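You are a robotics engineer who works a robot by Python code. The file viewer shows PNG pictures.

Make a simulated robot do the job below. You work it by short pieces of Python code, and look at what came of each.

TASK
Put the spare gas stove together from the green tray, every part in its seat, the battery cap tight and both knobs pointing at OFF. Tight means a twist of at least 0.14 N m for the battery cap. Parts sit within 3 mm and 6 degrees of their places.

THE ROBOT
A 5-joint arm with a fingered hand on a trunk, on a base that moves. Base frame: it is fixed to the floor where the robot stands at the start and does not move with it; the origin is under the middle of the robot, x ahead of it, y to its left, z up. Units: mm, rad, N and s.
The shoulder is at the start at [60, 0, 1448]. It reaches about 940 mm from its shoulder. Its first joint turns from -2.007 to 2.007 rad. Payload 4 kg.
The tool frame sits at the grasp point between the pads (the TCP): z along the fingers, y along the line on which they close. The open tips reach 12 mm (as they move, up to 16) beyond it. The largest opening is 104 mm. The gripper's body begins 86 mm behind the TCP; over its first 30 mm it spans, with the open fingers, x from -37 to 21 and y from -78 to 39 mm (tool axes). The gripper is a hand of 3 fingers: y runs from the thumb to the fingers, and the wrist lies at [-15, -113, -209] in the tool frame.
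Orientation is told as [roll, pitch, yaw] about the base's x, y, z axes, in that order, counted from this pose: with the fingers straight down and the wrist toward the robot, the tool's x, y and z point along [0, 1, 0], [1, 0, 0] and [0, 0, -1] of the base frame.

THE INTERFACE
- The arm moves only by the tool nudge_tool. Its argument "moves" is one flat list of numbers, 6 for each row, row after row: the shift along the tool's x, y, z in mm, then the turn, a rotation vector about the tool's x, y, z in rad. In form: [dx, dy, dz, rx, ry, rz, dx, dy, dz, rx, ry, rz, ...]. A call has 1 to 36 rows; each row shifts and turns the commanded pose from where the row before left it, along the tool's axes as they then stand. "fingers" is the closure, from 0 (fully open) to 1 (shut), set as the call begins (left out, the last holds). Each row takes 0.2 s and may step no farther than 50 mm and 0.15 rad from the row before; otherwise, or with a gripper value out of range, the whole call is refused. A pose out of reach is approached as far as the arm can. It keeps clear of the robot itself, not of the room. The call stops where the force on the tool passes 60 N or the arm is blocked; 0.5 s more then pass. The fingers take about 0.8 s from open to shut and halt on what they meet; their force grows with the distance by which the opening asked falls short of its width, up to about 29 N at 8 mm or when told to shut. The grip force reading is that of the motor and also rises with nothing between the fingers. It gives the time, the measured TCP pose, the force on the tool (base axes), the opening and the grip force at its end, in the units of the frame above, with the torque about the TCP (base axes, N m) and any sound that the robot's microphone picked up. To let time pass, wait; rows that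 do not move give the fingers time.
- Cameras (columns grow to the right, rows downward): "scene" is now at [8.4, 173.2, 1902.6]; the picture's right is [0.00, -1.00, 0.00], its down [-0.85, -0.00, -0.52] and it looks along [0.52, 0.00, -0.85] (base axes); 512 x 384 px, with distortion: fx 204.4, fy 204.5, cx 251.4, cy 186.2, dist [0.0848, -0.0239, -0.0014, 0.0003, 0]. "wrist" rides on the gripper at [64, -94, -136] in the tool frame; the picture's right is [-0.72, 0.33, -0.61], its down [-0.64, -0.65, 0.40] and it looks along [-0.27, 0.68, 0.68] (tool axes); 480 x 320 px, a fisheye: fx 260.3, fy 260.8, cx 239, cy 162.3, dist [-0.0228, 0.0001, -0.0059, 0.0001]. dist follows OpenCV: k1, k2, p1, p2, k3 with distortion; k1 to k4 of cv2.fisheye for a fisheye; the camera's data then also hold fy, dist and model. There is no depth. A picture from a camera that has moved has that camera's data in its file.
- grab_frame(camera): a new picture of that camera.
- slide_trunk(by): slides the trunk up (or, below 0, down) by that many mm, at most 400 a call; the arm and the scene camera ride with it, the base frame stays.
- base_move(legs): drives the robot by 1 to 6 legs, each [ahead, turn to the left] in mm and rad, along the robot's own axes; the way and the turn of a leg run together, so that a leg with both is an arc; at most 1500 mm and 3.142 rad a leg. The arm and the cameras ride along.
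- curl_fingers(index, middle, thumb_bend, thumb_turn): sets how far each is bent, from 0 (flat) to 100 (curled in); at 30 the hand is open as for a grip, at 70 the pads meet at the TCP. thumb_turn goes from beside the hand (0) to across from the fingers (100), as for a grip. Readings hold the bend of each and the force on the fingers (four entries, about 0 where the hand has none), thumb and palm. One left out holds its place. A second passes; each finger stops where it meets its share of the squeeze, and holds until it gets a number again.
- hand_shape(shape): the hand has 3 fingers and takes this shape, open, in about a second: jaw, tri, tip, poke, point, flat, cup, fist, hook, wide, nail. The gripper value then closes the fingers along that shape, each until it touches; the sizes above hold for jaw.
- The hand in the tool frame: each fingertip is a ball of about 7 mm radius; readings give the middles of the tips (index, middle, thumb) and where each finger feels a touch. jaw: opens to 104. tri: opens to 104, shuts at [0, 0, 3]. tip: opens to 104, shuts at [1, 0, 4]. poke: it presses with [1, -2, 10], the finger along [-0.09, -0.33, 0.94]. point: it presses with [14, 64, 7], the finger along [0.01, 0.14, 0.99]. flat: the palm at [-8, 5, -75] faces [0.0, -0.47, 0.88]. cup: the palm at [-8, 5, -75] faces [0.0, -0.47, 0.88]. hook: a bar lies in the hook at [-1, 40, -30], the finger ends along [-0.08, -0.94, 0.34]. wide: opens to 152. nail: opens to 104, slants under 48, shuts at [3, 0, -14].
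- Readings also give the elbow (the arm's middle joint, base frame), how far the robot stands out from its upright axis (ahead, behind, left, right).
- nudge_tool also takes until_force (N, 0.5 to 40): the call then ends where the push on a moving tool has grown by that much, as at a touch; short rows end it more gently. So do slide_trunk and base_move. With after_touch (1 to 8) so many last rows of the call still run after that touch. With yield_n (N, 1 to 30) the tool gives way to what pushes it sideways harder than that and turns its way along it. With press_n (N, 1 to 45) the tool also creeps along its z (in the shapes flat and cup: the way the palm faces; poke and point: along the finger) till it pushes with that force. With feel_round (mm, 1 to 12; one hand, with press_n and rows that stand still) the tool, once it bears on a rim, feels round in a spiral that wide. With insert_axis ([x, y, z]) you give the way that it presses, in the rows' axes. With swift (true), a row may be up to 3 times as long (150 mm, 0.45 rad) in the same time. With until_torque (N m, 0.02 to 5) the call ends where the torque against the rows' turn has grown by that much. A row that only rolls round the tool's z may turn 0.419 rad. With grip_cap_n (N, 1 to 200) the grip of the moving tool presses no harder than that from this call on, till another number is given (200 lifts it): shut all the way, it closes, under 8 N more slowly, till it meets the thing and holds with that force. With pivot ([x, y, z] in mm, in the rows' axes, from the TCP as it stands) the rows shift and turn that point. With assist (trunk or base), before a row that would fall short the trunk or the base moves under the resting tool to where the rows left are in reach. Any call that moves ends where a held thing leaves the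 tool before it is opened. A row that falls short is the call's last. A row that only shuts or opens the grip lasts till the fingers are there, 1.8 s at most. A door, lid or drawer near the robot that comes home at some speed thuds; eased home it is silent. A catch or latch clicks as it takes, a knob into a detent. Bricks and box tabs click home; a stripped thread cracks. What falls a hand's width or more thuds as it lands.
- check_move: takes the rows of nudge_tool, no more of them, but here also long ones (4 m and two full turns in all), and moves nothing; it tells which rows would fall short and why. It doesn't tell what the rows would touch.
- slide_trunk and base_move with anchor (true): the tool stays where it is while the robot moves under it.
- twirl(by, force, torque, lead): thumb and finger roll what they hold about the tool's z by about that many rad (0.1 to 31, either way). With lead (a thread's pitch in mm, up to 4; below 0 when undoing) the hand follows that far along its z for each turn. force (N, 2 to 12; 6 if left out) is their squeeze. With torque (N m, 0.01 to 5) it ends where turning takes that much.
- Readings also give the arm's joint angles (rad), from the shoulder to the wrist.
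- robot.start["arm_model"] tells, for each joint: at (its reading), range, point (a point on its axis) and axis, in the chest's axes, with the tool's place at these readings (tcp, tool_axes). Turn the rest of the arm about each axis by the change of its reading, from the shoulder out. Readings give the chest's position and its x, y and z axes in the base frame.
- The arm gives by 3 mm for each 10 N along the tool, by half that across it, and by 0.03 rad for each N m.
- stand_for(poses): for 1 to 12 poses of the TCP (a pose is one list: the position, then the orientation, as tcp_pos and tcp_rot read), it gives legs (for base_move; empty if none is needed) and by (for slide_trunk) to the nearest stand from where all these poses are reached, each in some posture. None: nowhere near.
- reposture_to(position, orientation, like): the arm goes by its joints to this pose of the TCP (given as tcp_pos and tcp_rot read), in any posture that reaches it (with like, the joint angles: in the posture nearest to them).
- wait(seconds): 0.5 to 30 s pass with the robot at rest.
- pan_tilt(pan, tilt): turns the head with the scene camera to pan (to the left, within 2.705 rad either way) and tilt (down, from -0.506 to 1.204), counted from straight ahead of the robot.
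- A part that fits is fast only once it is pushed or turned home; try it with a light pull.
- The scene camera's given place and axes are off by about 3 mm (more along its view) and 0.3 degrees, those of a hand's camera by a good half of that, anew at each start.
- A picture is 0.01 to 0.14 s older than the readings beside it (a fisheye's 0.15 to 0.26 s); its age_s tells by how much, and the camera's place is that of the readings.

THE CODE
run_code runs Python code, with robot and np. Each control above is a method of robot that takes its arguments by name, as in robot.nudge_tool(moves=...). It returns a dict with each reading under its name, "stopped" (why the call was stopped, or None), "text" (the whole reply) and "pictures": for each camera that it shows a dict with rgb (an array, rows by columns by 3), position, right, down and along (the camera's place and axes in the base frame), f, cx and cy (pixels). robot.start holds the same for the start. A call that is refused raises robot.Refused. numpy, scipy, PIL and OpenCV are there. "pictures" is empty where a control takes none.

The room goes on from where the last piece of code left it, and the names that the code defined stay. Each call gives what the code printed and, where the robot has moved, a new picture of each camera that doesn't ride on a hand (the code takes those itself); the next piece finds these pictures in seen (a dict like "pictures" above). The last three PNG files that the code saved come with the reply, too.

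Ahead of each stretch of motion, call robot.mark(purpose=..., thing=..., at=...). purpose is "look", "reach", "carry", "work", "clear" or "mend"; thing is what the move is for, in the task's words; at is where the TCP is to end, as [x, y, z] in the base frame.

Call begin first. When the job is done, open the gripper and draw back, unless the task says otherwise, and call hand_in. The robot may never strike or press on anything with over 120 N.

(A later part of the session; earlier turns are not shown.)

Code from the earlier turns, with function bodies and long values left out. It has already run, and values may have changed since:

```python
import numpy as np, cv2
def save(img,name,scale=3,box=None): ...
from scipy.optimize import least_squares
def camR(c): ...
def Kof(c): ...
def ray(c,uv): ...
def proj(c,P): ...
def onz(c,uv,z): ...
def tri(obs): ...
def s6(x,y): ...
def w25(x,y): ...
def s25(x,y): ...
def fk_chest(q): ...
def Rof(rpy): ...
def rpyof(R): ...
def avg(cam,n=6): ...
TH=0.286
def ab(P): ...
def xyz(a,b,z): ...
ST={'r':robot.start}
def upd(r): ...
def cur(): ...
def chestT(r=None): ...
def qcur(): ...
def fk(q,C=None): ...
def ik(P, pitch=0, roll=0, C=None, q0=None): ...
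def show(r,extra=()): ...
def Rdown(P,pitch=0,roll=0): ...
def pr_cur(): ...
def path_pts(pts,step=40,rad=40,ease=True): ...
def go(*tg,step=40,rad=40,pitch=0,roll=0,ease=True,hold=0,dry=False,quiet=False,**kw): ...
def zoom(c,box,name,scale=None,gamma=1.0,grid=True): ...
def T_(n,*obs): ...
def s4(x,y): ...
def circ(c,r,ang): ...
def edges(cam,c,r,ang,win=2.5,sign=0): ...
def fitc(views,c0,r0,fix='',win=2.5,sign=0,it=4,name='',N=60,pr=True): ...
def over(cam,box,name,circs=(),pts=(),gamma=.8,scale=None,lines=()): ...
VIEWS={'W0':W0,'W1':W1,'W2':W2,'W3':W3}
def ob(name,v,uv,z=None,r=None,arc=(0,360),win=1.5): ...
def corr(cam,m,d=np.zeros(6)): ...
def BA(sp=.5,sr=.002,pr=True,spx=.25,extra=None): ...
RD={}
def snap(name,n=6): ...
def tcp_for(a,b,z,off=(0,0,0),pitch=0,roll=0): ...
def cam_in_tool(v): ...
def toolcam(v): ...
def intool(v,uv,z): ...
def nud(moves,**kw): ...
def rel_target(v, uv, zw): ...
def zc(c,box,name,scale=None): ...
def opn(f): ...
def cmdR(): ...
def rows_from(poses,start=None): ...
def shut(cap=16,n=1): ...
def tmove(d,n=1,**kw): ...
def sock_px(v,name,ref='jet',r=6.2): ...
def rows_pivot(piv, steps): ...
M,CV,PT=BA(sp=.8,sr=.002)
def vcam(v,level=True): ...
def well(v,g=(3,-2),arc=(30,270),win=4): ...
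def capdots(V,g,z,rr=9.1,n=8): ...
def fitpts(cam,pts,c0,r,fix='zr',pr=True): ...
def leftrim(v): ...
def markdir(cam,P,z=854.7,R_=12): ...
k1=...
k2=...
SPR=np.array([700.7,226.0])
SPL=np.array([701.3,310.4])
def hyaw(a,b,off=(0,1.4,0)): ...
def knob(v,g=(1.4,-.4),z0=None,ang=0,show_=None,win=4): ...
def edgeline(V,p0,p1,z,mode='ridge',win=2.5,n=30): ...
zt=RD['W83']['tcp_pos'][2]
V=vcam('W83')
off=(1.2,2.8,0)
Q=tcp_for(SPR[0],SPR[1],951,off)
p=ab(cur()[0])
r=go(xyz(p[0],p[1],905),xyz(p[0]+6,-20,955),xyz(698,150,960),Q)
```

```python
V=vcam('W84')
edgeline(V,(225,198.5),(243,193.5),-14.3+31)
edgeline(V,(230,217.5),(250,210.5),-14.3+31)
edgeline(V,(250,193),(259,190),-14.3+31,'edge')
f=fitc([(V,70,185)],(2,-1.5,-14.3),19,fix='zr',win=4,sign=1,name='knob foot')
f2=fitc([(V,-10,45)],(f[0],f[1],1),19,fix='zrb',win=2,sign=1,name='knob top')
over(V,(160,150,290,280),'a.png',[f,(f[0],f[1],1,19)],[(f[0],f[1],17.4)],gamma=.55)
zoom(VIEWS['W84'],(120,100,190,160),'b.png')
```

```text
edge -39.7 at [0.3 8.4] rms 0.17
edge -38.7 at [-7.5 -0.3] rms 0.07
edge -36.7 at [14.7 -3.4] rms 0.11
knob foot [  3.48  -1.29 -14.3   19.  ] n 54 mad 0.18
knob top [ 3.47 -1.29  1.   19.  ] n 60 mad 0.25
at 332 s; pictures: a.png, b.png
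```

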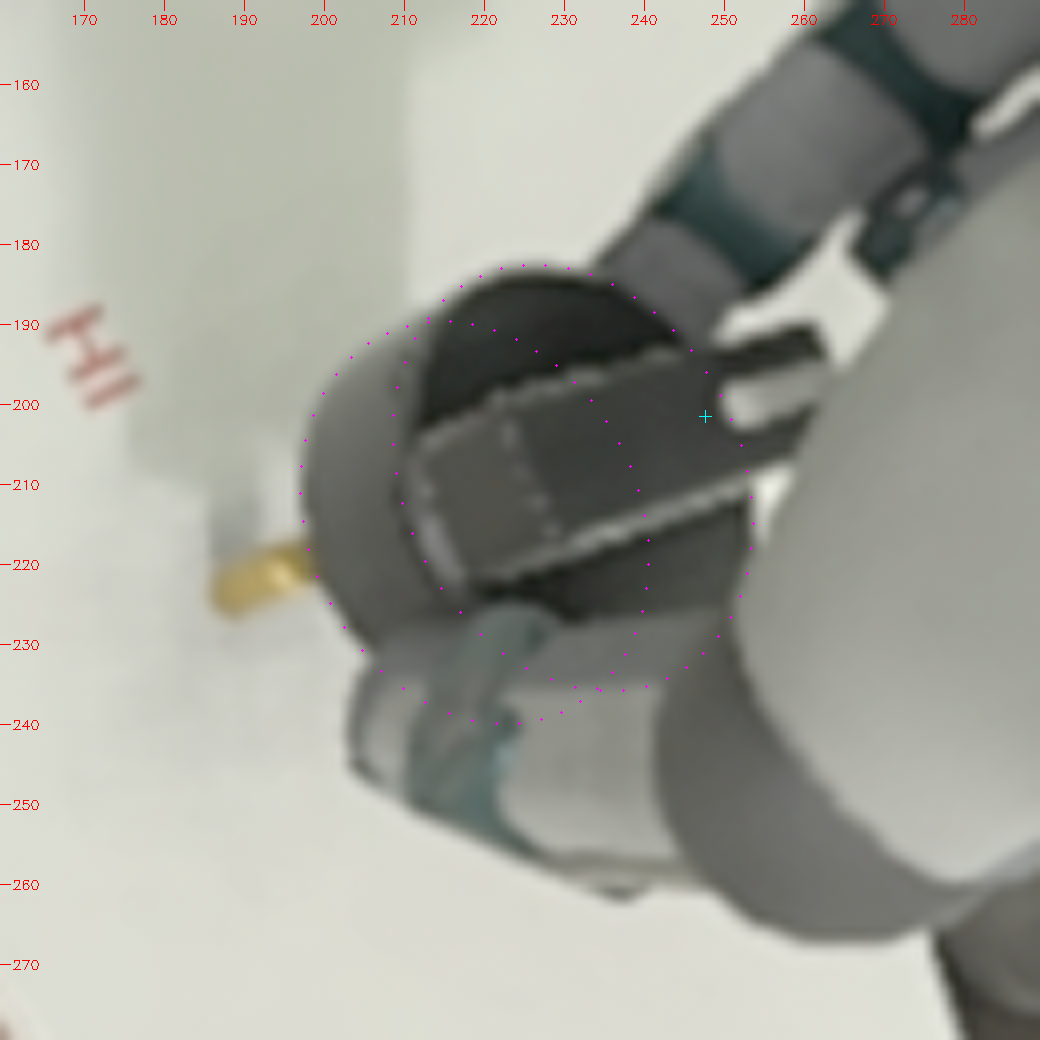

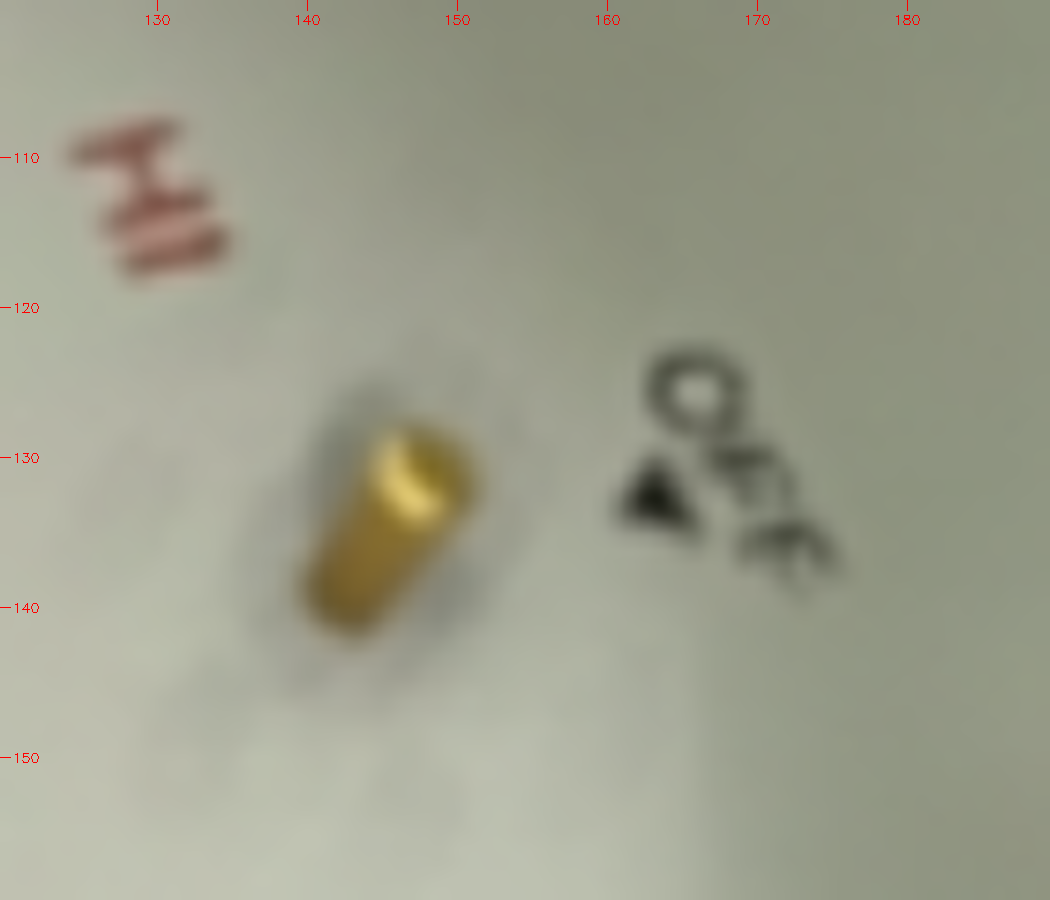

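```python
C=CV['W84']
bR=ab(onz(C,np.array([[188.7,222.7]]),892.6))[0];bL=ab(onz(C,np.array([[142.6,138.7]]),892.6))[0];tL=ab(onz(C,np.array([[148,131.4]]),907.5))[0];trg=ab(onz(C,np.array([[163.3,132.8]]),892.6))[0]
print(bR,bL,tL,trg,np.degrees(np.arctan2(*(trg-bL)[1::-1])),np.degrees(np.arctan2(*(bL-bR)[1::-1]))-90)
V=vcam('W84');zt=RD['W84']['tcp_pos'][2]
print(ab(onz(V,np.array([[188.7,222.7]]),892.6-zt)))
for ro in (-.06,0,.06):
    R=Rdown(xyz(698,308,920),0,ro);print(ro,np.degrees(np.array(rpyof(R))-[0,0,TH]).round(1),R[:,2].round(3))
```

```text
[703.508 228.056 892.6  ] [703.586 313.186 892.6  ] [702.86  312.436 907.5  ] [727.201 312.484 892.6  ] -1.7038073409201995 -0.052386191516333724
[[  5.298   2.796 -58.5  ]]
-0.06 [-2.1  0.1 36.2] [ 0.028 -0.023 -0.999]
0 [-0.   0.  33.2] [ 0. -0. -1.]
0.06 [ 2.1  0.1 30.2] [-0.027  0.024 -0.999]
at 332 s; pictures: none, as the robot has not moved
```

```python
RO=-.04
off=(-1.3,3.5,14.3)
Q=tcp_for(703.2,312.6,930,off,0,RO)
robot.mark(purpose='carry',thing='knob',at=[float(x) for x in tcp_for(703.2,312.6,894,off,0,RO)])
r=go(Q,roll=RO,step=25)
print(r['fingertips'])
snap('W85');save(VIEWS['W85']['rgb'],'b.png',2)
zoom(VIEWS['W85'],(150,160,280,270),'a.png')
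```

```text
t 333.7 stop None | ab [699.9 313.2 945.2] rot [-0.021, 0.004, 0.901] F [0.2, -0.4, 0.5] T [-0.01, 0.03, 0.01] gap 28.1 gf 24.1 ff [22.8, 0.0, 0.0, 0.0, 22.7, 0.0]
    touch [[-1.3, 18.8, 3.7], None, [-0.2, -18.2, 3.6]]
    joints allow a turn about the tool's z of [0.0, 0.0]
   err [0.1 1.3 0.9]
[[0.0, 22.0, 3.6], [-7.3, -2.8, -58.9], [-0.3, -23.0, 3.3]]
snap W85 fk-read [ 0.2  0.6 -1.8] [-0.2  0.2  0.5]
at 334 s; pictures: scene, b.png, a.png
```

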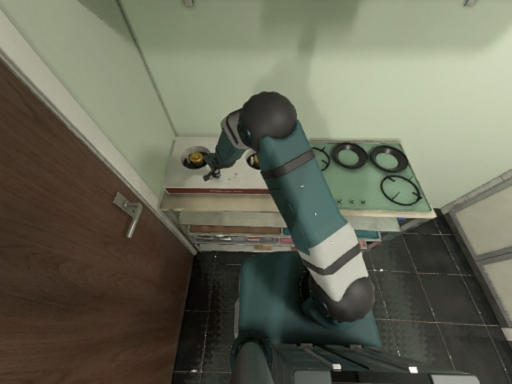

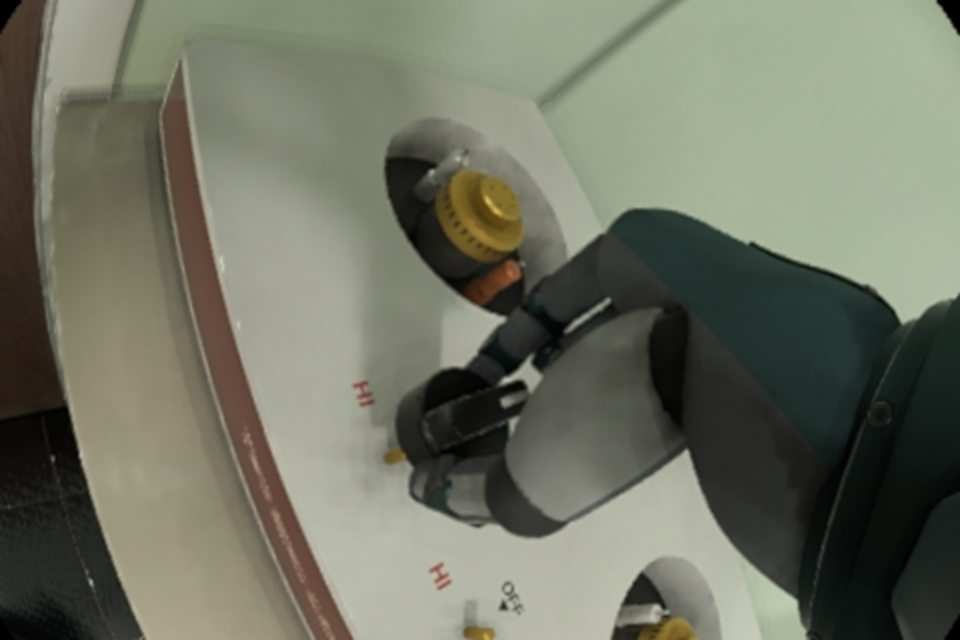

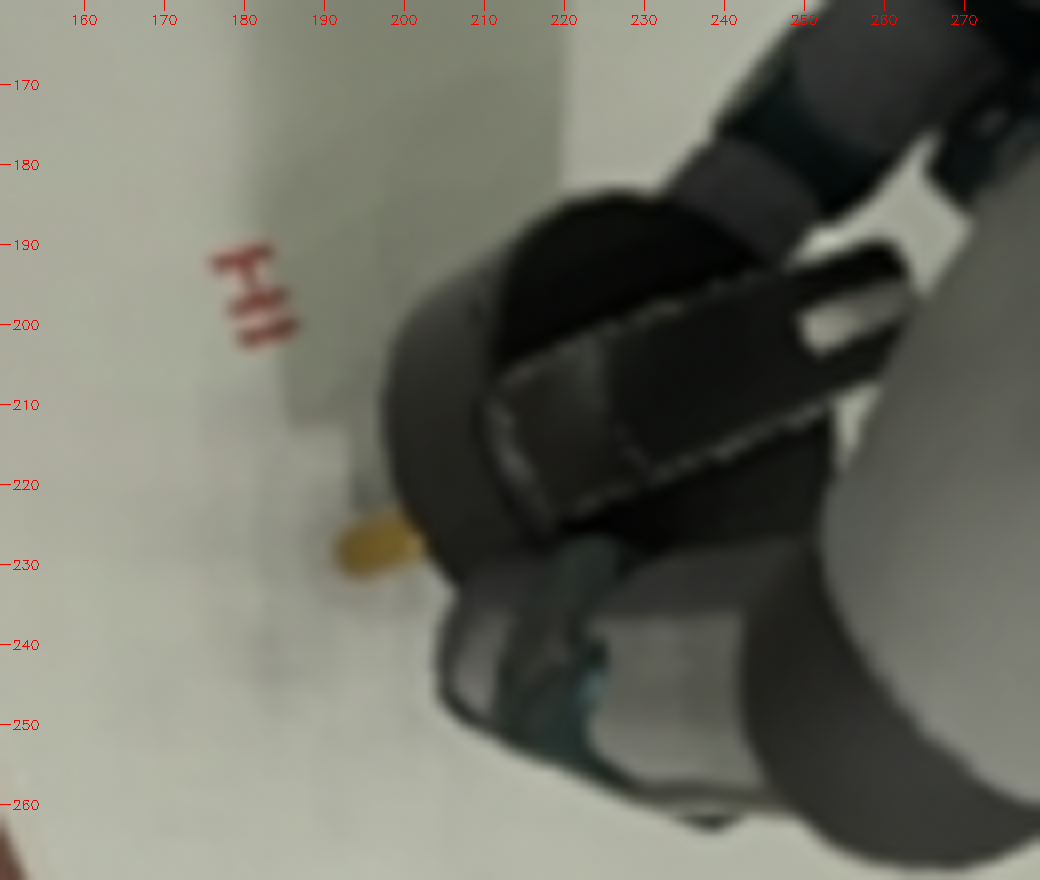

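```python
def redc(v,box):
    im=VIEWS[v]['rgb'].astype(float)[box[1]:box[3],box[0]:box[2]]
    w_=np.clip((im[...,0]-im[...,1])/(im.sum(2)/3+1)-.08,0,None)
    ys,xs=np.mgrid[box[1]:box[3],box[0]:box[2]]
    return xs,ys,w_
def planec(v,box,z):
    xs,ys,w_=redc(v,box);Q=ab(onz(vcam(v),np.c_[xs.ravel(),ys.ravel()].astype(float),z));w_=w_.ravel()
    return (Q*w_[:,None]).sum(0)/w_.sum()
v='W85';Vt=vcam(v,False);V=vcam(v);zt=RD[v]['tcp_pos'][2]
edgeline(Vt,(226,200.5),(243,194.3),17)
edgeline(Vt,(233,218),(250,210.8),17)
edgeline(Vt,(249,192.5),(258,189.3),17,'edge')
ft=fitc([(Vt,70,185)],(3,-1.5,-14.3),19,fix='zr',win=4,sign=1,name='knob foot tool')
f=fitc([(V,70,185)],(3,-1.5,-14.3),19,fix='zr',win=4,sign=1,name='knob foot level')
yw=RD[v]['tcp_rot'][2]-TH;print('yaw',np.degrees(yw))
d=np.array([832.5-700,426.6-313]);c_,s_=np.cos(yw),np.sin(yw);g=(c_*d[0]+s_*d[1],-s_*d[0]+c_*d[1])
w=fitc([(V,-20,230)],(g[0],g[1],892.6-zt),75.07,fix='r',win=5,name='rim',N=120,it=5);print('z read',892.6-zt)
for z in (892.6-zt,w[2]):
    bL=ab(onz(V,np.array([[194.6,228.3]]),z))[0];bR=ab(onz(V,np.array([[235.3,316.3]]),z))[0];h=planec(v,(173,186,191,206),z)
    print(z,bL,bR,h,np.linalg.norm(bL-bR),np.degrees(np.arctan2(*(bL-bR)[1::-1]))-90)
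over(V,(180,40,300,170),'a.png',[w]);zoom(VIEWS[v],(210,270,270,320),'b.png')
print('W84');v='W84';V=vcam(v);zt=RD[v]['tcp_pos'][2];yw=RD[v]['tcp_rot'][2]-TH
d=np.array([832.5-698,426.6-223]);c_,s_=np.cos(yw),np.sin(yw);g=(c_*d[0]+s_*d[1],-s_*d[0]+c_*d[1])
w4=fitc([(V,0,360)],(g[0],g[1],892.6-zt),75.07,fix='r',win=5,name='rim',N=120,it=5);print('z read',892.6-zt)
```

```text
edge -35.8 at [-0.5  8. ] rms 0.15
edge -36.8 at [-7.4 -1. ] rms 0.11
edge -34.6 at [13.7 -2.7] rms 0.06
knob foot tool [  3.04  -1.85 -14.3   19.  ] n 59 mad 0.19
knob foot level [  3.01  -1.98 -14.3   19.  ] n 59 mad 0.2
yaw 35.236904400545626
rim [178.06  16.83 -54.31  75.07] n 112 mad 0.17
z read -52.60000000000002
-52.60000000000002 [  1.267  -3.443 -52.6  ] [-48.525 -74.27  -52.6  ] [ 17.976  20.517 -52.6  ] 86.57788671665023 -35.10748210591244
-54.307206130734016 [  2.128  -4.076 -54.307] [-48.118 -75.549 -54.307] [ 18.989  20.102 -54.307] 87.36673283476729 -35.107482105912446
W84
rim [212.03 128.22 -59.2   75.07] n 120 mad 0.18
z read -58.5
at 334 s; pictures: a.png, b.png
```

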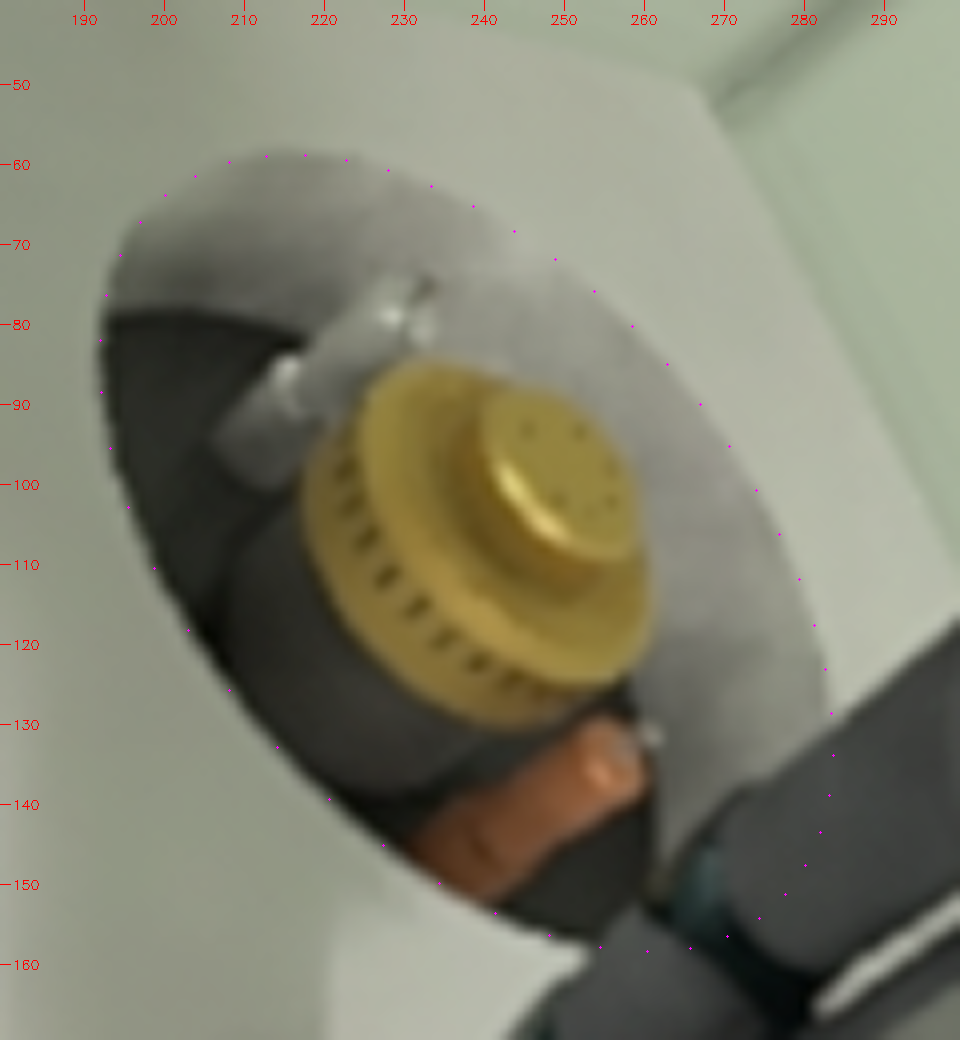

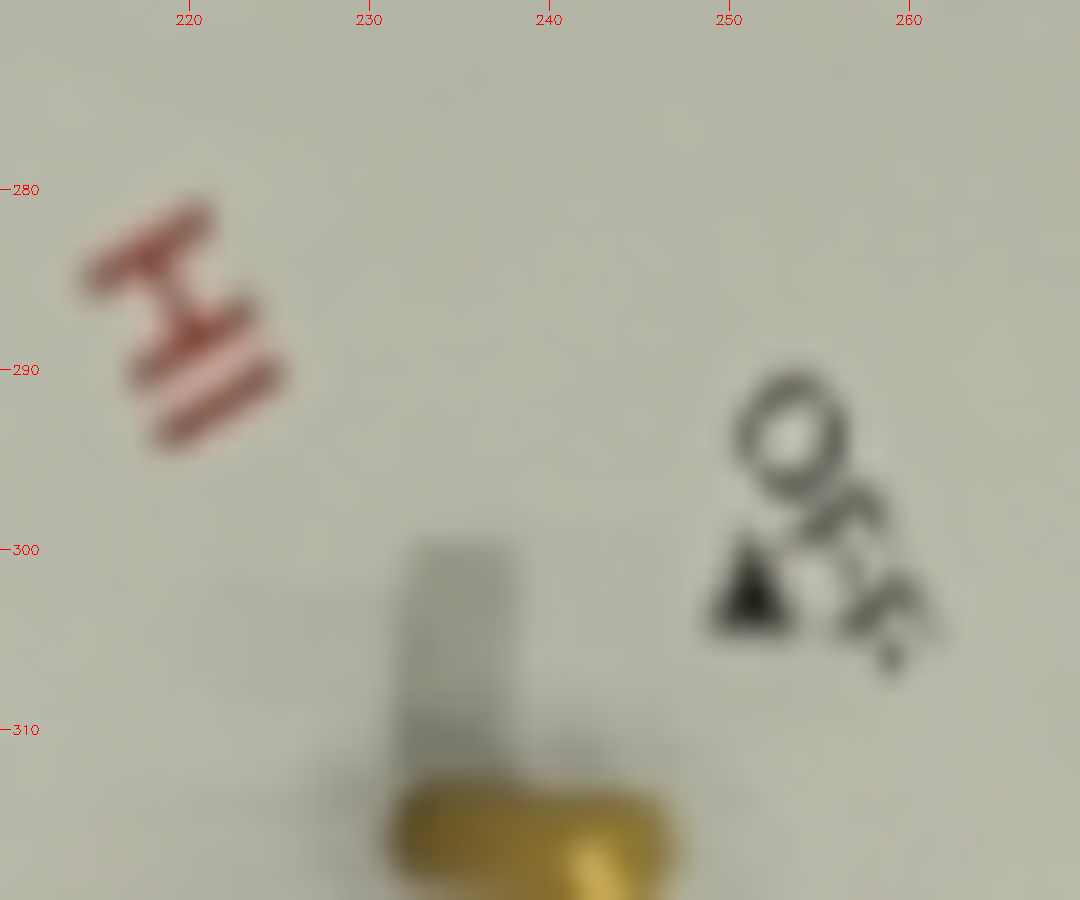

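```python
def hmove(dy,dx,dz,**kw):
    p,R=cur();yw=rpyof(R)[2];c_,s_=np.cos(yw),np.sin(yw)
    return p+np.array([c_*dy-s_*dx,s_*dy+c_*dx,dz])
Q=hmove(-1.3,-1.7,-20.5)
r=go(Q,roll=RO,step=12)
print(r['fingertips'])
v='W86';snap(v);V=vcam(v);zt=RD[v]['tcp_pos'][2]
f=fitc([(V,70,185)],(3,-1.9,-14.3),19,fix='zr',win=3,sign=1,name='knob foot level')
w=fitc([(V,-20,230)],(179,18,892.6-zt),75.07,fix='r',win=5,name='rim',N=120,it=5);print('z read',892.6-zt)
zoom(VIEWS[v],(150,160,280,270),'a.png');save(VIEWS[v]['rgb'],'b.png',2)
```

```text
t 334.5 stop None | ab [699.4 311.9 924.3] rot [-0.021, 0.004, 0.901] F [0.7, 0.1, 0.0] T [0.02, 0.02, 0.01] gap 28.1 gf 24.6 ff [22.8, 0.0, 0.0, 0.1, 22.8, 0.1]
    touch [[-1.3, 19.3, 4.3], None, [-0.1, -17.6, 3.0]]
    joints allow a turn about the tool's z of [0.0, 0.0]
   err [-0.6  0.7 -0.4]
[[0.0, 22.0, 3.6], [-7.3, -2.8, -58.9], [-0.3, -23.0, 3.3]]
snap W86 fk-read [ 0.3  1.3 -0.2] [ 2.  -1.6 -0.4]
knob foot level [  2.95  -1.92 -14.3   19.  ] n 53 mad 0.15
rim [177.32  17.48 -37.16  75.07] n 116 mad 0.2
z read -31.699999999999932
at 335 s; pictures: scene, a.png, b.png
```

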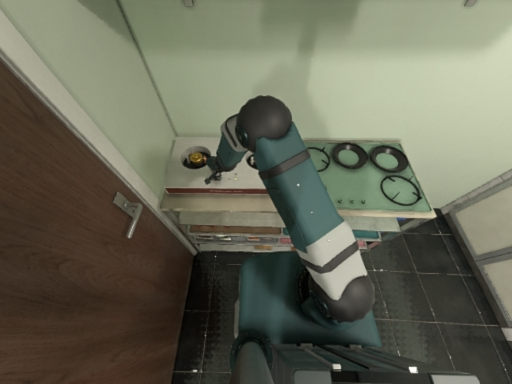

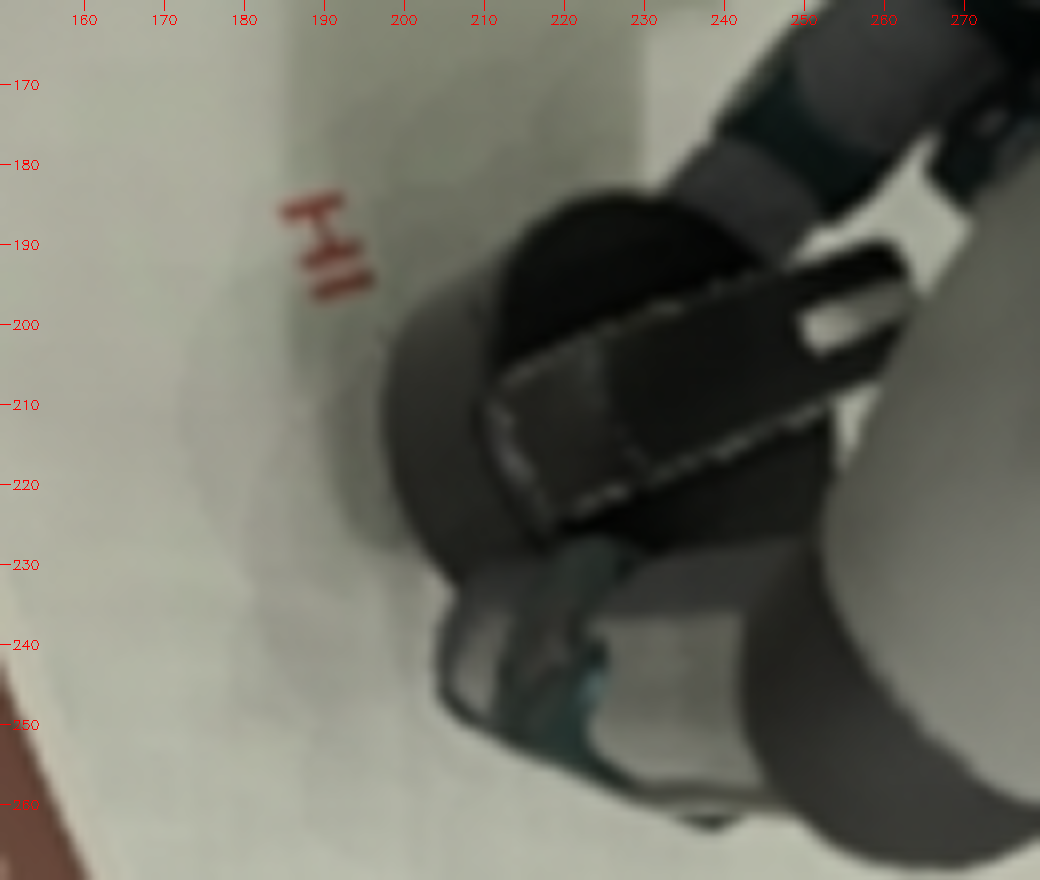

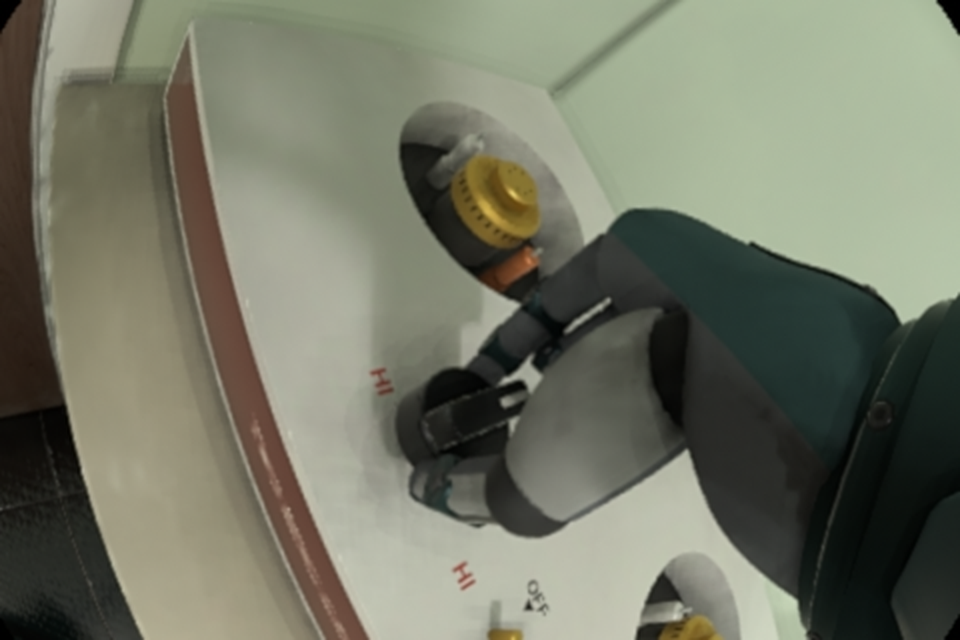

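```python
def cen(v,box,kind='red'):
    im=VIEWS[v]['rgb'].astype(float)[box[1]:box[3],box[0]:box[2]];ys,xs=np.mgrid[box[1]:box[3],box[0]:box[2]]
    if kind=='red': w_=np.clip((im[...,0]-im[...,1])/(im.sum(2)/3+1)-.08,0,None)
    else: g=im.mean(2);w_=np.clip(1-g/np.median(g)-.12,0,None)
    return np.array([(xs*w_).sum(),(ys*w_).sum()])/w_.sum()
F5=np.array([cen('W85',(173,186,191,206)),cen('W85',(210,277,230,298)),cen('W85',(245,287,265,310),'k')])
F6=np.array([cen('W86',(182,180,199,200)),cen('W86',(222,277,242,298)),cen('W86',(258,286,279,310),'k')])
print(F5,F6)
V5=vcam('W85');V6=vcam('W86')
for z5 in (-52.6,-54.3):
    P5=ab(onz(V5,F5,z5));sp=ab(onz(V5,np.array([[194.6,228.3]]),z5))[0]
    def res(x): return (proj(V6,np.array([xyz(*(p+x)) for p in P5]))-F6).ravel()
    s=least_squares(res,[1,1,20]);print(z5,s.x.round(2),s.fun.round(2),'spindle',(sp+s.x).round(2))
```

```text
[[181.458 196.298]
 [219.825 287.657]
 [253.901 299.683]] [[190.548 190.457]
 [231.38  287.357]
 [266.422 299.881]]
-52.6 [-0.37  0.26 16.82] [ 0.02 -0.06  0.08  0.2  -0.11 -0.16] spindle [  0.89  -3.19 -35.78]
-54.3 [-0.38  0.26 16.98] [ 0.02 -0.06  0.08  0.2  -0.11 -0.16] spindle [  1.75  -3.82 -37.32]
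at 335 s; pictures: none, as the robot has not moved
```

```python
def spin(v,boxes,z5=-53.6):
    F=np.array([cen(v,b,k) for b,k in zip(boxes,('red','red','k'))]);V=vcam(v)
    P5=ab(onz(V5,F5,z5));sp=ab(onz(V5,np.array([[194.6,228.3]]),z5))[0]
    s=least_squares(lambda x:(proj(V,np.array([xyz(*(p+x)) for p in P5]))-F).ravel(),[1,1,20]);print(F.round(1),s.fun.round(2),'spindle',(sp+s.x).round(2))
    return sp+s.x
Q=hmove(-1.5,-1.65,-4)
r=go(Q,roll=RO,step=3)
v='W87';snap(v);V=vcam(v);zt=RD[v]['tcp_pos'][2]
f=fitc([(V,70,185)],(3,-1.9,-14.3),19,fix='zr',win=3,sign=1,name='knob foot level')
spin(v,[(180,175,201,199),(222,273,245,298),(258,282,282,310)])
zoom(VIEWS[v],(150,160,300,320),'a.png')
```

```text
t 335.5 stop None | ab [698.6 310.3 920.3] rot [-0.023, 0.003, 0.9] F [-0.2, -0.5, -0.3] T [0.01, 0.01, 0.03] gap 28.2 gf 23.6 ff [22.6, 0.0, 0.0, 0.1, 22.7, 0.1]
    touch [[-1.3, 19.2, 4.1], None, [0.7, -19.2, 3.2]]
    joints allow a turn about the tool's z of [0.0, 0.0]
   err [-0.7  0.5  0. ]
snap W87 fk-read [ 0.5  0.8 -0.9] [ 0.5 -0.2  1. ]
knob foot level [  2.82  -1.88 -14.3   19.  ] n 52 mad 0.21
[[195.1 184.4]
 [237.  283.6]
 [272.1 296.4]] [ 0.21 -0.15 -0.02  0.16 -0.21  0.  ] spindle [  4.08  -2.45 -29.6 ]
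at 336 s; pictures: scene, a.png
```

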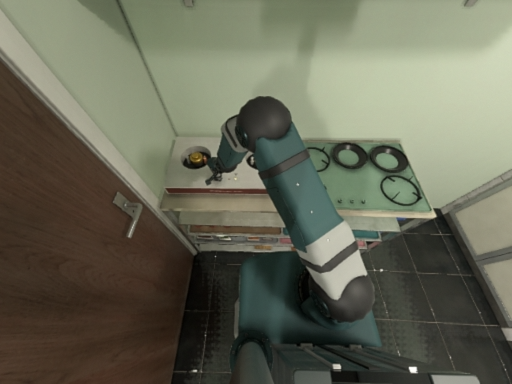

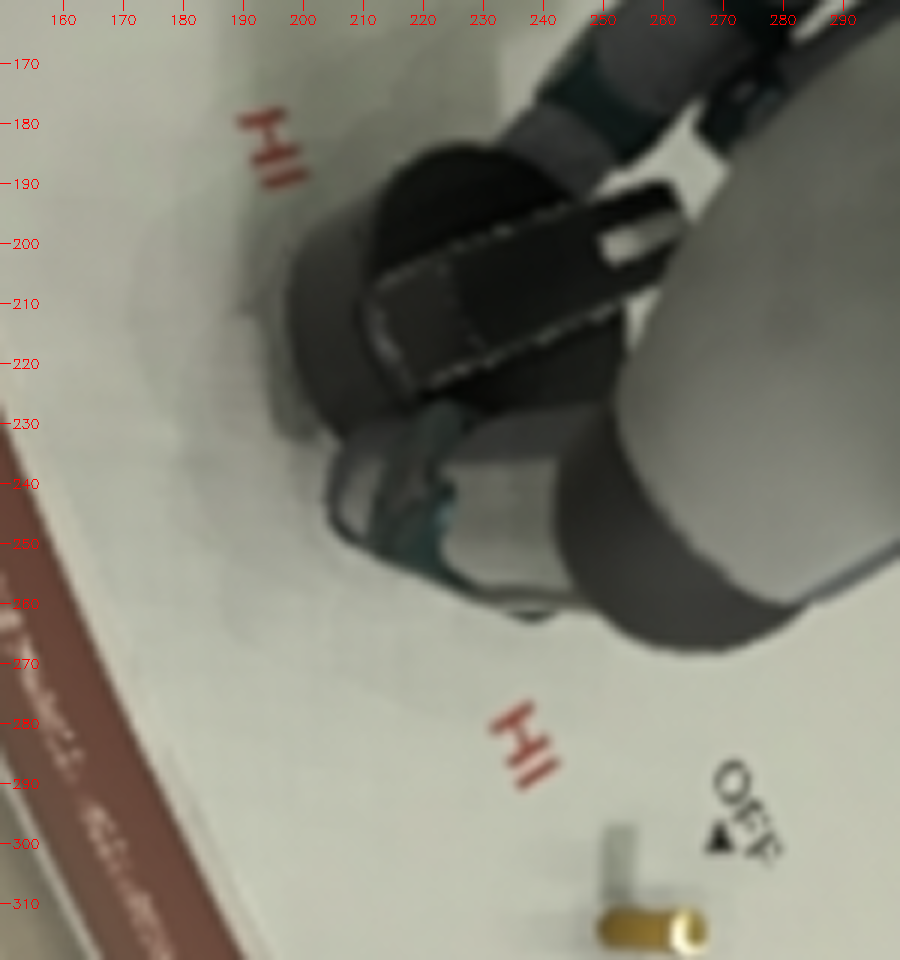

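```python
robot.mark(purpose='work',thing='knob',at=[float(x) for x in hmove(.8,-.3,-14)])
def wrows(shifts):
    R=cmdR()[0];yw=rpyof(R)[2];c_,s_=np.cos(yw),np.sin(yw);mv=[]
    for dy,dx,dz in shifts: mv+=list(R.T@np.array([c_*dy-s_*dx,s_*dy+c_*dx,dz]))+[0,0,0]
    return mv
r=nud(wrows([(.8,-.3,-.3)]+[(0,0,-1.6)]*9),until_force=6)
print(r['fingertips'],r.get('sound'))
v='W88';snap(v);V=vcam(v);zt=RD[v]['tcp_pos'][2]
f=fitc([(V,70,185)],(3,-1.9,-14.3),19,fix='zr',win=3,sign=1,name='knob foot level')
zoom(VIEWS[v],(150,160,300,320),'a.png')
```

```text
t 338.2 stop stopped in row 10: the force on the tool changed by as much as was asked; the commanded pose now lies on the row's line, as far along as the tool got | ab [699.7 309.1 909.4] rot [-0.023, 0.002, 0.9] F [-2.1, -2.2, 2.6] T [0.04, -0.03, -0.01] gap 28.8 gf 24.1 ff [22.0, 0.0, 0.1, 0.0, 24.5, 0.1]
    touch [[0.3, 18.4, 4.4], None, [-0.2, -19.0, 3.7]]
    joints allow a turn about the tool's z of [0.0, 0.0]
    heard snap
    stopped in row 10 the force on the tool changed by as much as was asked; the commanded pose now lies on the row's line, as far along as the tool got
[[1.2, 22.4, 4.3], [-7.3, -2.8, -58.9], [0.0, -23.0, 3.1]] None
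snap W88 fk-read [-0.1  0.7 -0.9] [ 0.8 -0.6 -1.1]
knob foot level [  2.7   -0.98 -14.3   19.  ] n 55 mad 0.13
at 338 s; pictures: scene, a.png
```

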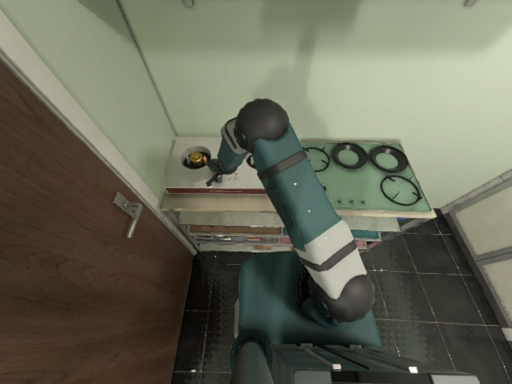

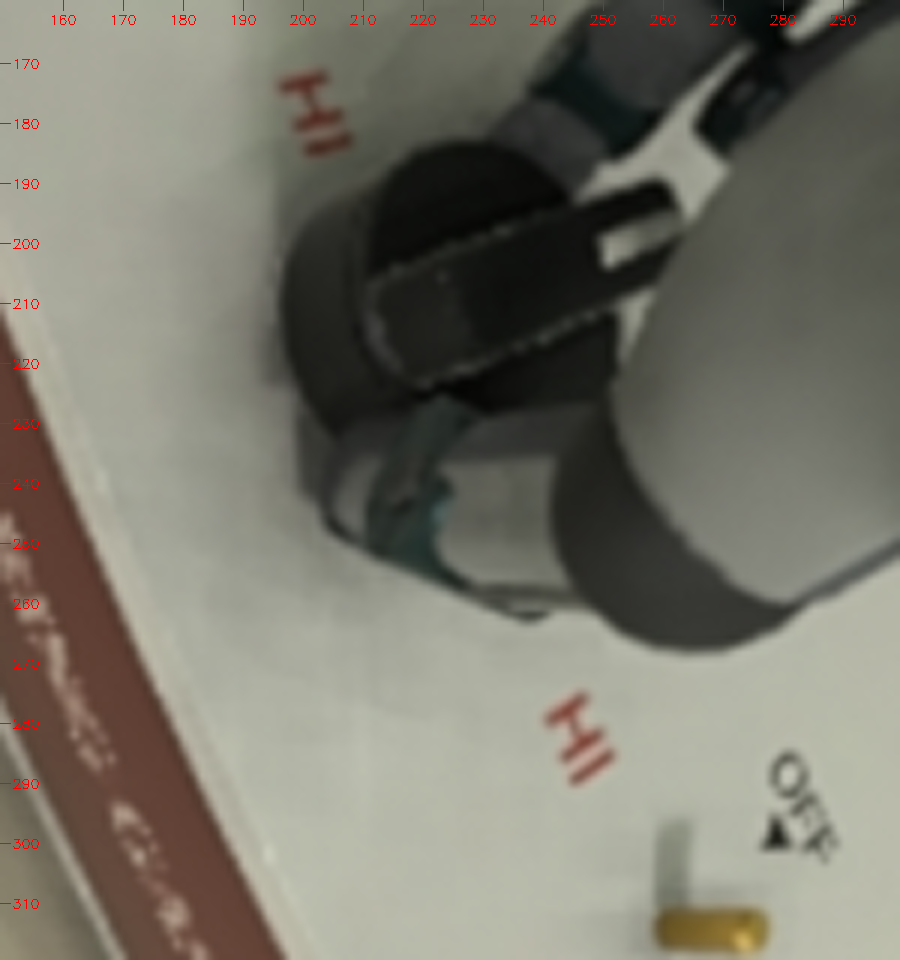

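```python
spin('W88',[(192,167,212,190),(236,272,256,294),(272,282,294,308)])
V=vcam('W88')
edgeline(V,(226,200.3),(243,194),17)
edgeline(V,(233,218),(250,210.8),17)
edgeline(V,(249,192.3),(258,189.2),17,'edge')
print(ST['r']['text'])
for s in (k2,):print(np.degrees(hyaw(s[0],s[1])),np.degrees(hyaw(703,228)))
```

```text
[[202.2 178.5]
 [246.1 282.5]
 [281.5 295.7]] [ 0.16 -0.1  -0.1   0.2  -0.07 -0.11] spindle [  4.02  -1.56 -17.68]
edge -36.3 at [-0.5  8.4] rms 0.13
edge -36.1 at [-7.  -0.8] rms 0.08
edge -36.8 at [14.2 -2.3] rms 0.07
time: 338.2
tcp_pos: [584.1, 494.0, 909.4]
tcp_rot: [-0.023, 0.002, 0.9]
contact_force: [-2.1, -2.2, 2.6]
wrist_torque: [0.04, -0.03, -0.01]
finger_gap: 28.8
grasp_force: 24.1
shape: tip
bend: [58.0, 100.0, 57.0, 100.0]
finger forces: [22.0, 0.0, 0.1, 0.0, 24.5, 0.1]
fingertips: [[1.2, 22.4, 4.3], [-7.3, -2.8, -58.9], [0.0, -23.0, 3.1]]
touch: [[0.3, 18.4, 4.4], -, [-0.2, -19.0, 3.7]]
joint angles: [-0.581, 0.873, 0.0, 1.826, 0.0, -0.202, -0.038]
elbow: [402.5, 255.3, 1424.2]
joints allow a turn about the tool's z of: [0.0, 0.0]
trunk travel left (down, up): [-747.0, 243.0]
robot x, y, heading: [160.9, 21.9, 0.29]
stands out: [585.0, 286.0, 374.0, 326.0]
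chest position: [160.5, 24.2, 1232.9]
chest axes: [[0.959, 0.2835, 0.0003], [-0.2835, 0.959, 0.0], [-0.0003, -0.0001, 1.0]]
head pan, tilt: [0.003, 1.021]
heard: snap
stopped in row 10: the force on the tool changed by as much as was asked; the commanded pose now lies on the row's line, as far along as the tool got
-21.989511482460166 25.836248884086544
at 338 s; pictures: none, as the robot has not moved
```

```python
print(ab(onz(CV['W82'],np.array([[178,215],[200,140]],float),823)))
robot.mark(purpose='clear',thing='knob',at=[float(x) for x in hmove(0,0,45)])
r=opn(.5);show(r)
p=ab(cur()[0])
Q=tcp_for(k2[0],k2[1],872,(-1,2.5,0))
robot.mark(purpose='reach',thing='second knob',at=[float(x) for x in tcp_for(k2[0],k2[1],838,(-1,2.5,0))])
r=go(xyz(p[0],p[1],965),xyz(696,150,965),xyz(684,-120,945),Q+[0,0,25],Q,rad=25)
v='W89';snap(v)
knob(v,(2.5,-1),ang=.35,show_='a.png');save(VIEWS[v]['rgb'],'b.png',2)
```

```text
[[674.208 -90.743 823.   ]
 [740.665 -90.431 823.   ]]
t 340.1 stop None | ab [699.8 309.3 909.2] rot [-0.023, 0.003, 0.9] F [-0.6, -1.0, 1.3] T [-0.01, -0.03, 0.0] gap 52.7 gf 0.1 ff [0.0, 0.1, 0.0, 0.0, 0.0, 0.0]
    mean force [0.02, -0.3, 0.4]
    joints allow a turn about the tool's z of [0.0, 0.0]
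t 343.9 stop None | ab [ 680.6 -191.9  873.4] rot [0.0, -0.002, -0.096] F [-0.7, -0.8, -0.1] T [-0.01, 0.0, -0.05] gap 52.7 gf 0.1 ff [0.0, 0.0, 0.0, 0.0, 0.1, 0.0]
    joints allow a turn about the tool's z of [0.0, 0.0]
   err [ 0.5 -1.4  1.4]
snap W89 fk-read [-0.8  2.3 -2.6] [ 1.4  1.  -0.1]
knob foot [  5.33   0.79 -50.4   19.  ] n 60 mad 0.07
mark at [7.1 3.2] in hand: axis 18.2 by place 24.5 | hand yaw -21.9 size [0.7 3.5]
at 344 s; pictures: scene, a.png, b.png
```

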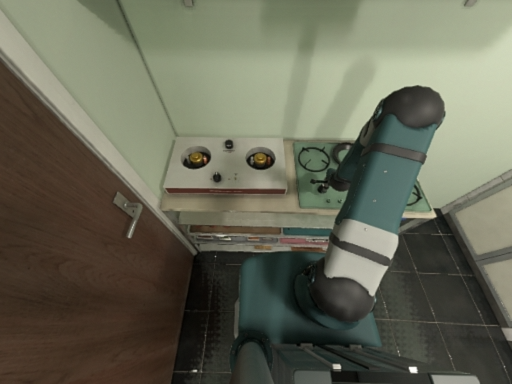

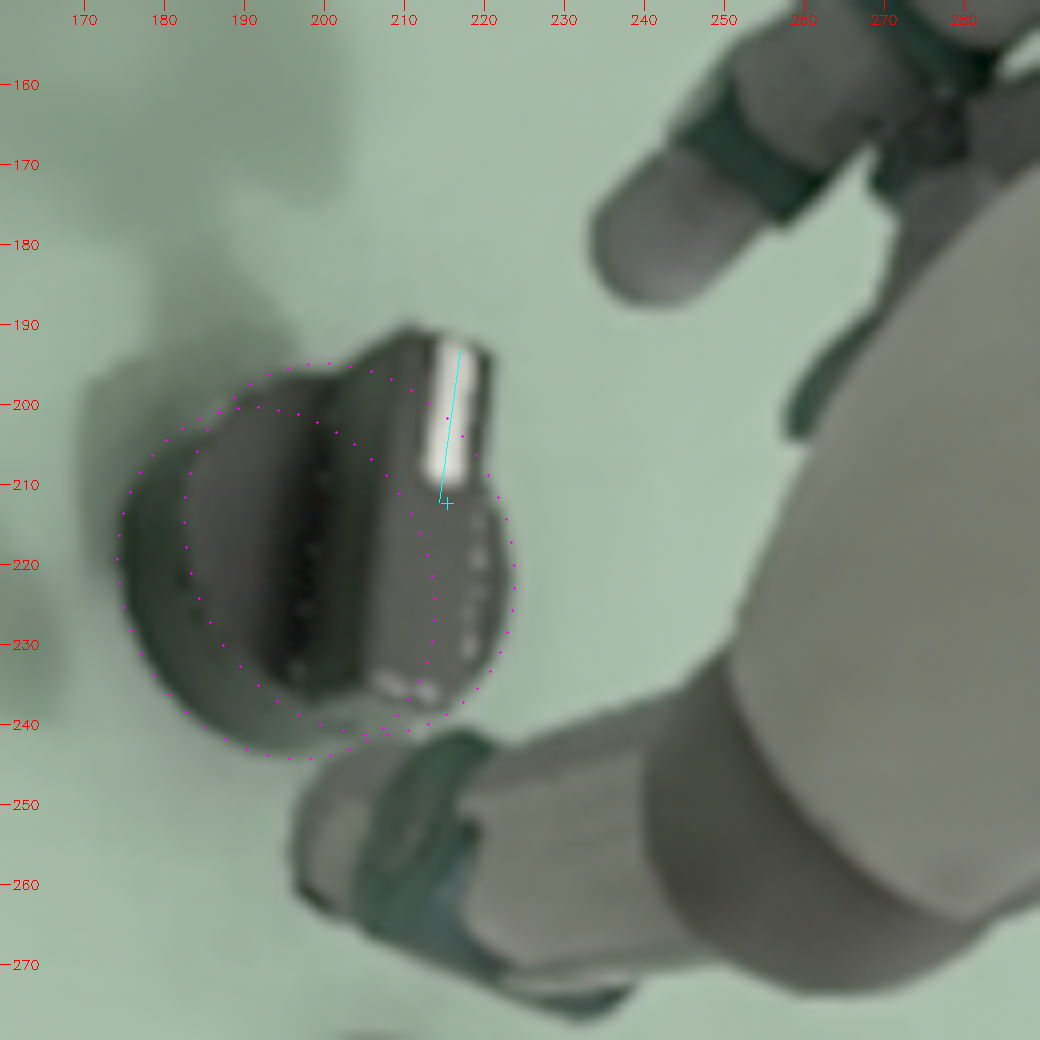

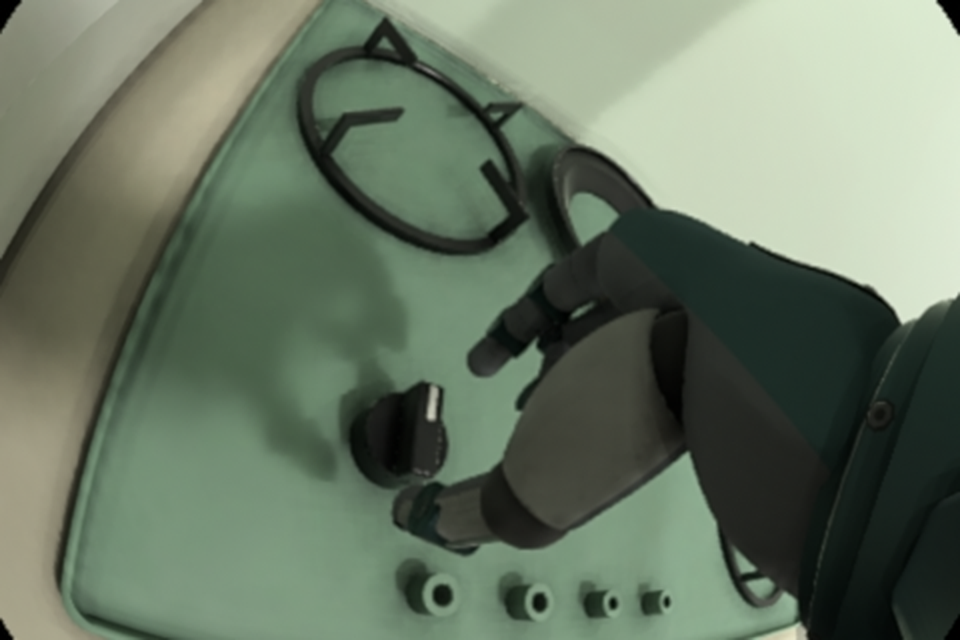

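```python
Q=hmove(2.2,2.0,-35)
r=go(Q,step=15,until_force=5)
v='W90';snap(v)
f,h1,h2=knob(v,(2.6,-1),ang=.35,show_='a.png')
```

```text
t 345.8 stop None | ab [ 684.  -189.3  838.6] rot [0.002, -0.002, -0.094] F [0.6, 0.1, 0.9] T [0.0, -0.02, 0.01] gap 52.0 gf 0.1 ff [0.5, 0.0, 0.0, 0.0, 0.1, 0.0]
    touch [[3.2, 36.4, 12.3], None, None]
    joints allow a turn about the tool's z of [0.0, 0.0]
   err [0.1 1.6 0.2]
snap W90 fk-read [-0.5  0.  -1.8] [-0.2 -1.   0.1]
knob foot [  3.76  -0.75 -15.6   19.  ] n 60 mad 0.07
mark at [10.9  4. ] in hand: axis 20.3 by place 20.2 | hand yaw -21.8 size [0.7 4. ]
at 346 s; pictures: scene, a.png
```

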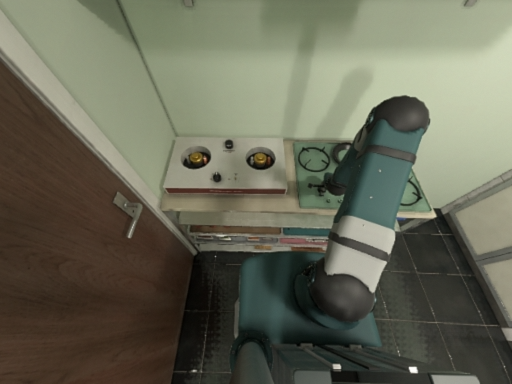

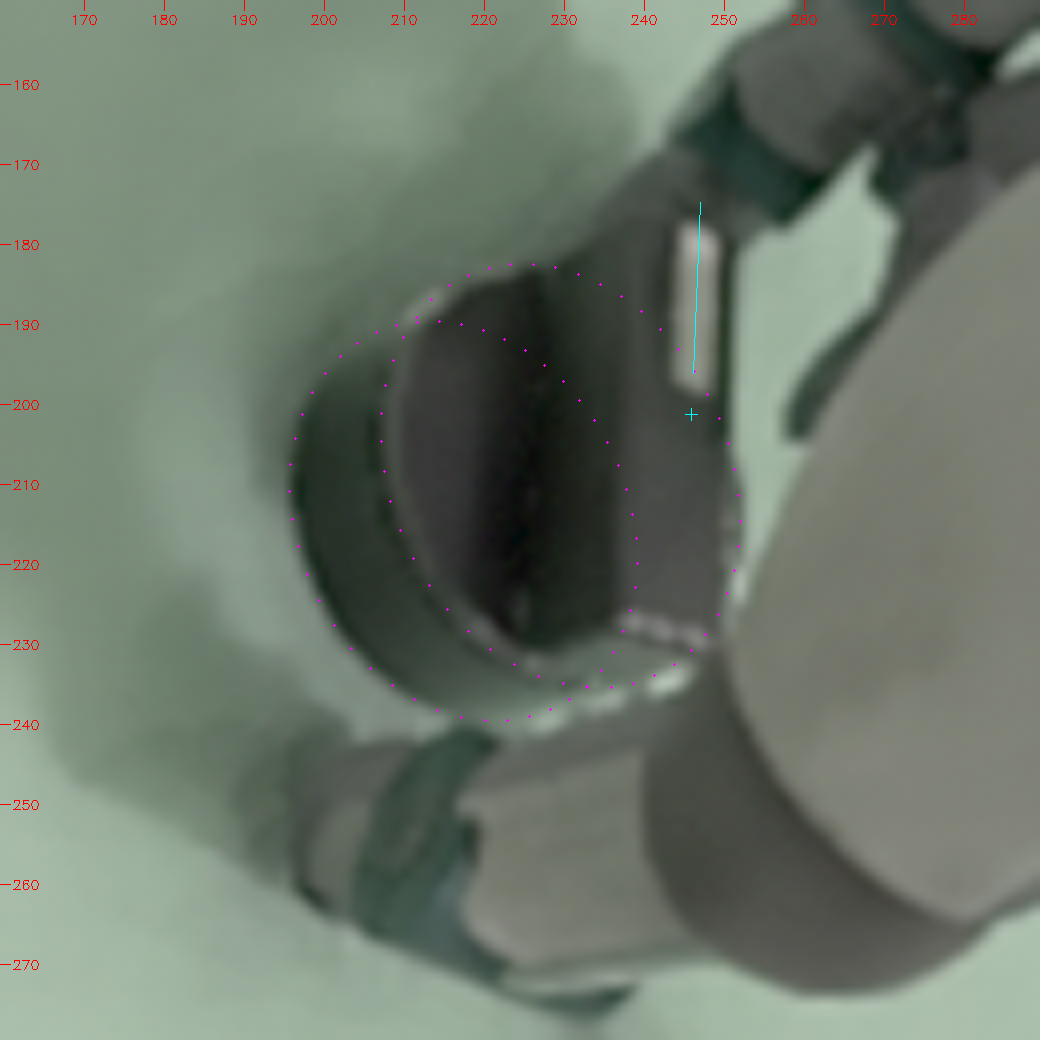

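```python
robot.mark(purpose='work',thing='second knob',at=[float(x) for x in cur()[0]])
r=upd(robot.twirl(by=.55));show(r);print(r['fingertips'])
v='W91';snap(v)
zoom(VIEWS[v],(160,150,290,280),'a.png',gamma=.55)
```

```text
t 353.4 stop None | ab [ 684.3 -189.1  838.8] rot [0.002, 0.0, -0.094] F [-0.1, 0.7, 2.1] T [-0.01, 0.07, 0.0] gap 37.6 gf 0.0 ff [0.0, 0.0, 0.0, 0.1, 1.8, 0.0]
    mean force [0.01, -0.26, 1.17]
    touch [None, None, [-3.7, -33.9, 11.9]]
    fingers rolled 0.524
    strokes 2
[[6.8, 24.4, 4.0], [-9.7, -3.8, -51.6], [-7.2, -27.7, 3.2]]
snap W91 fk-read [-0.5 -0.1 -2. ] [-0.3 -1.1  0.2]
at 353 s; pictures: scene, a.png
```

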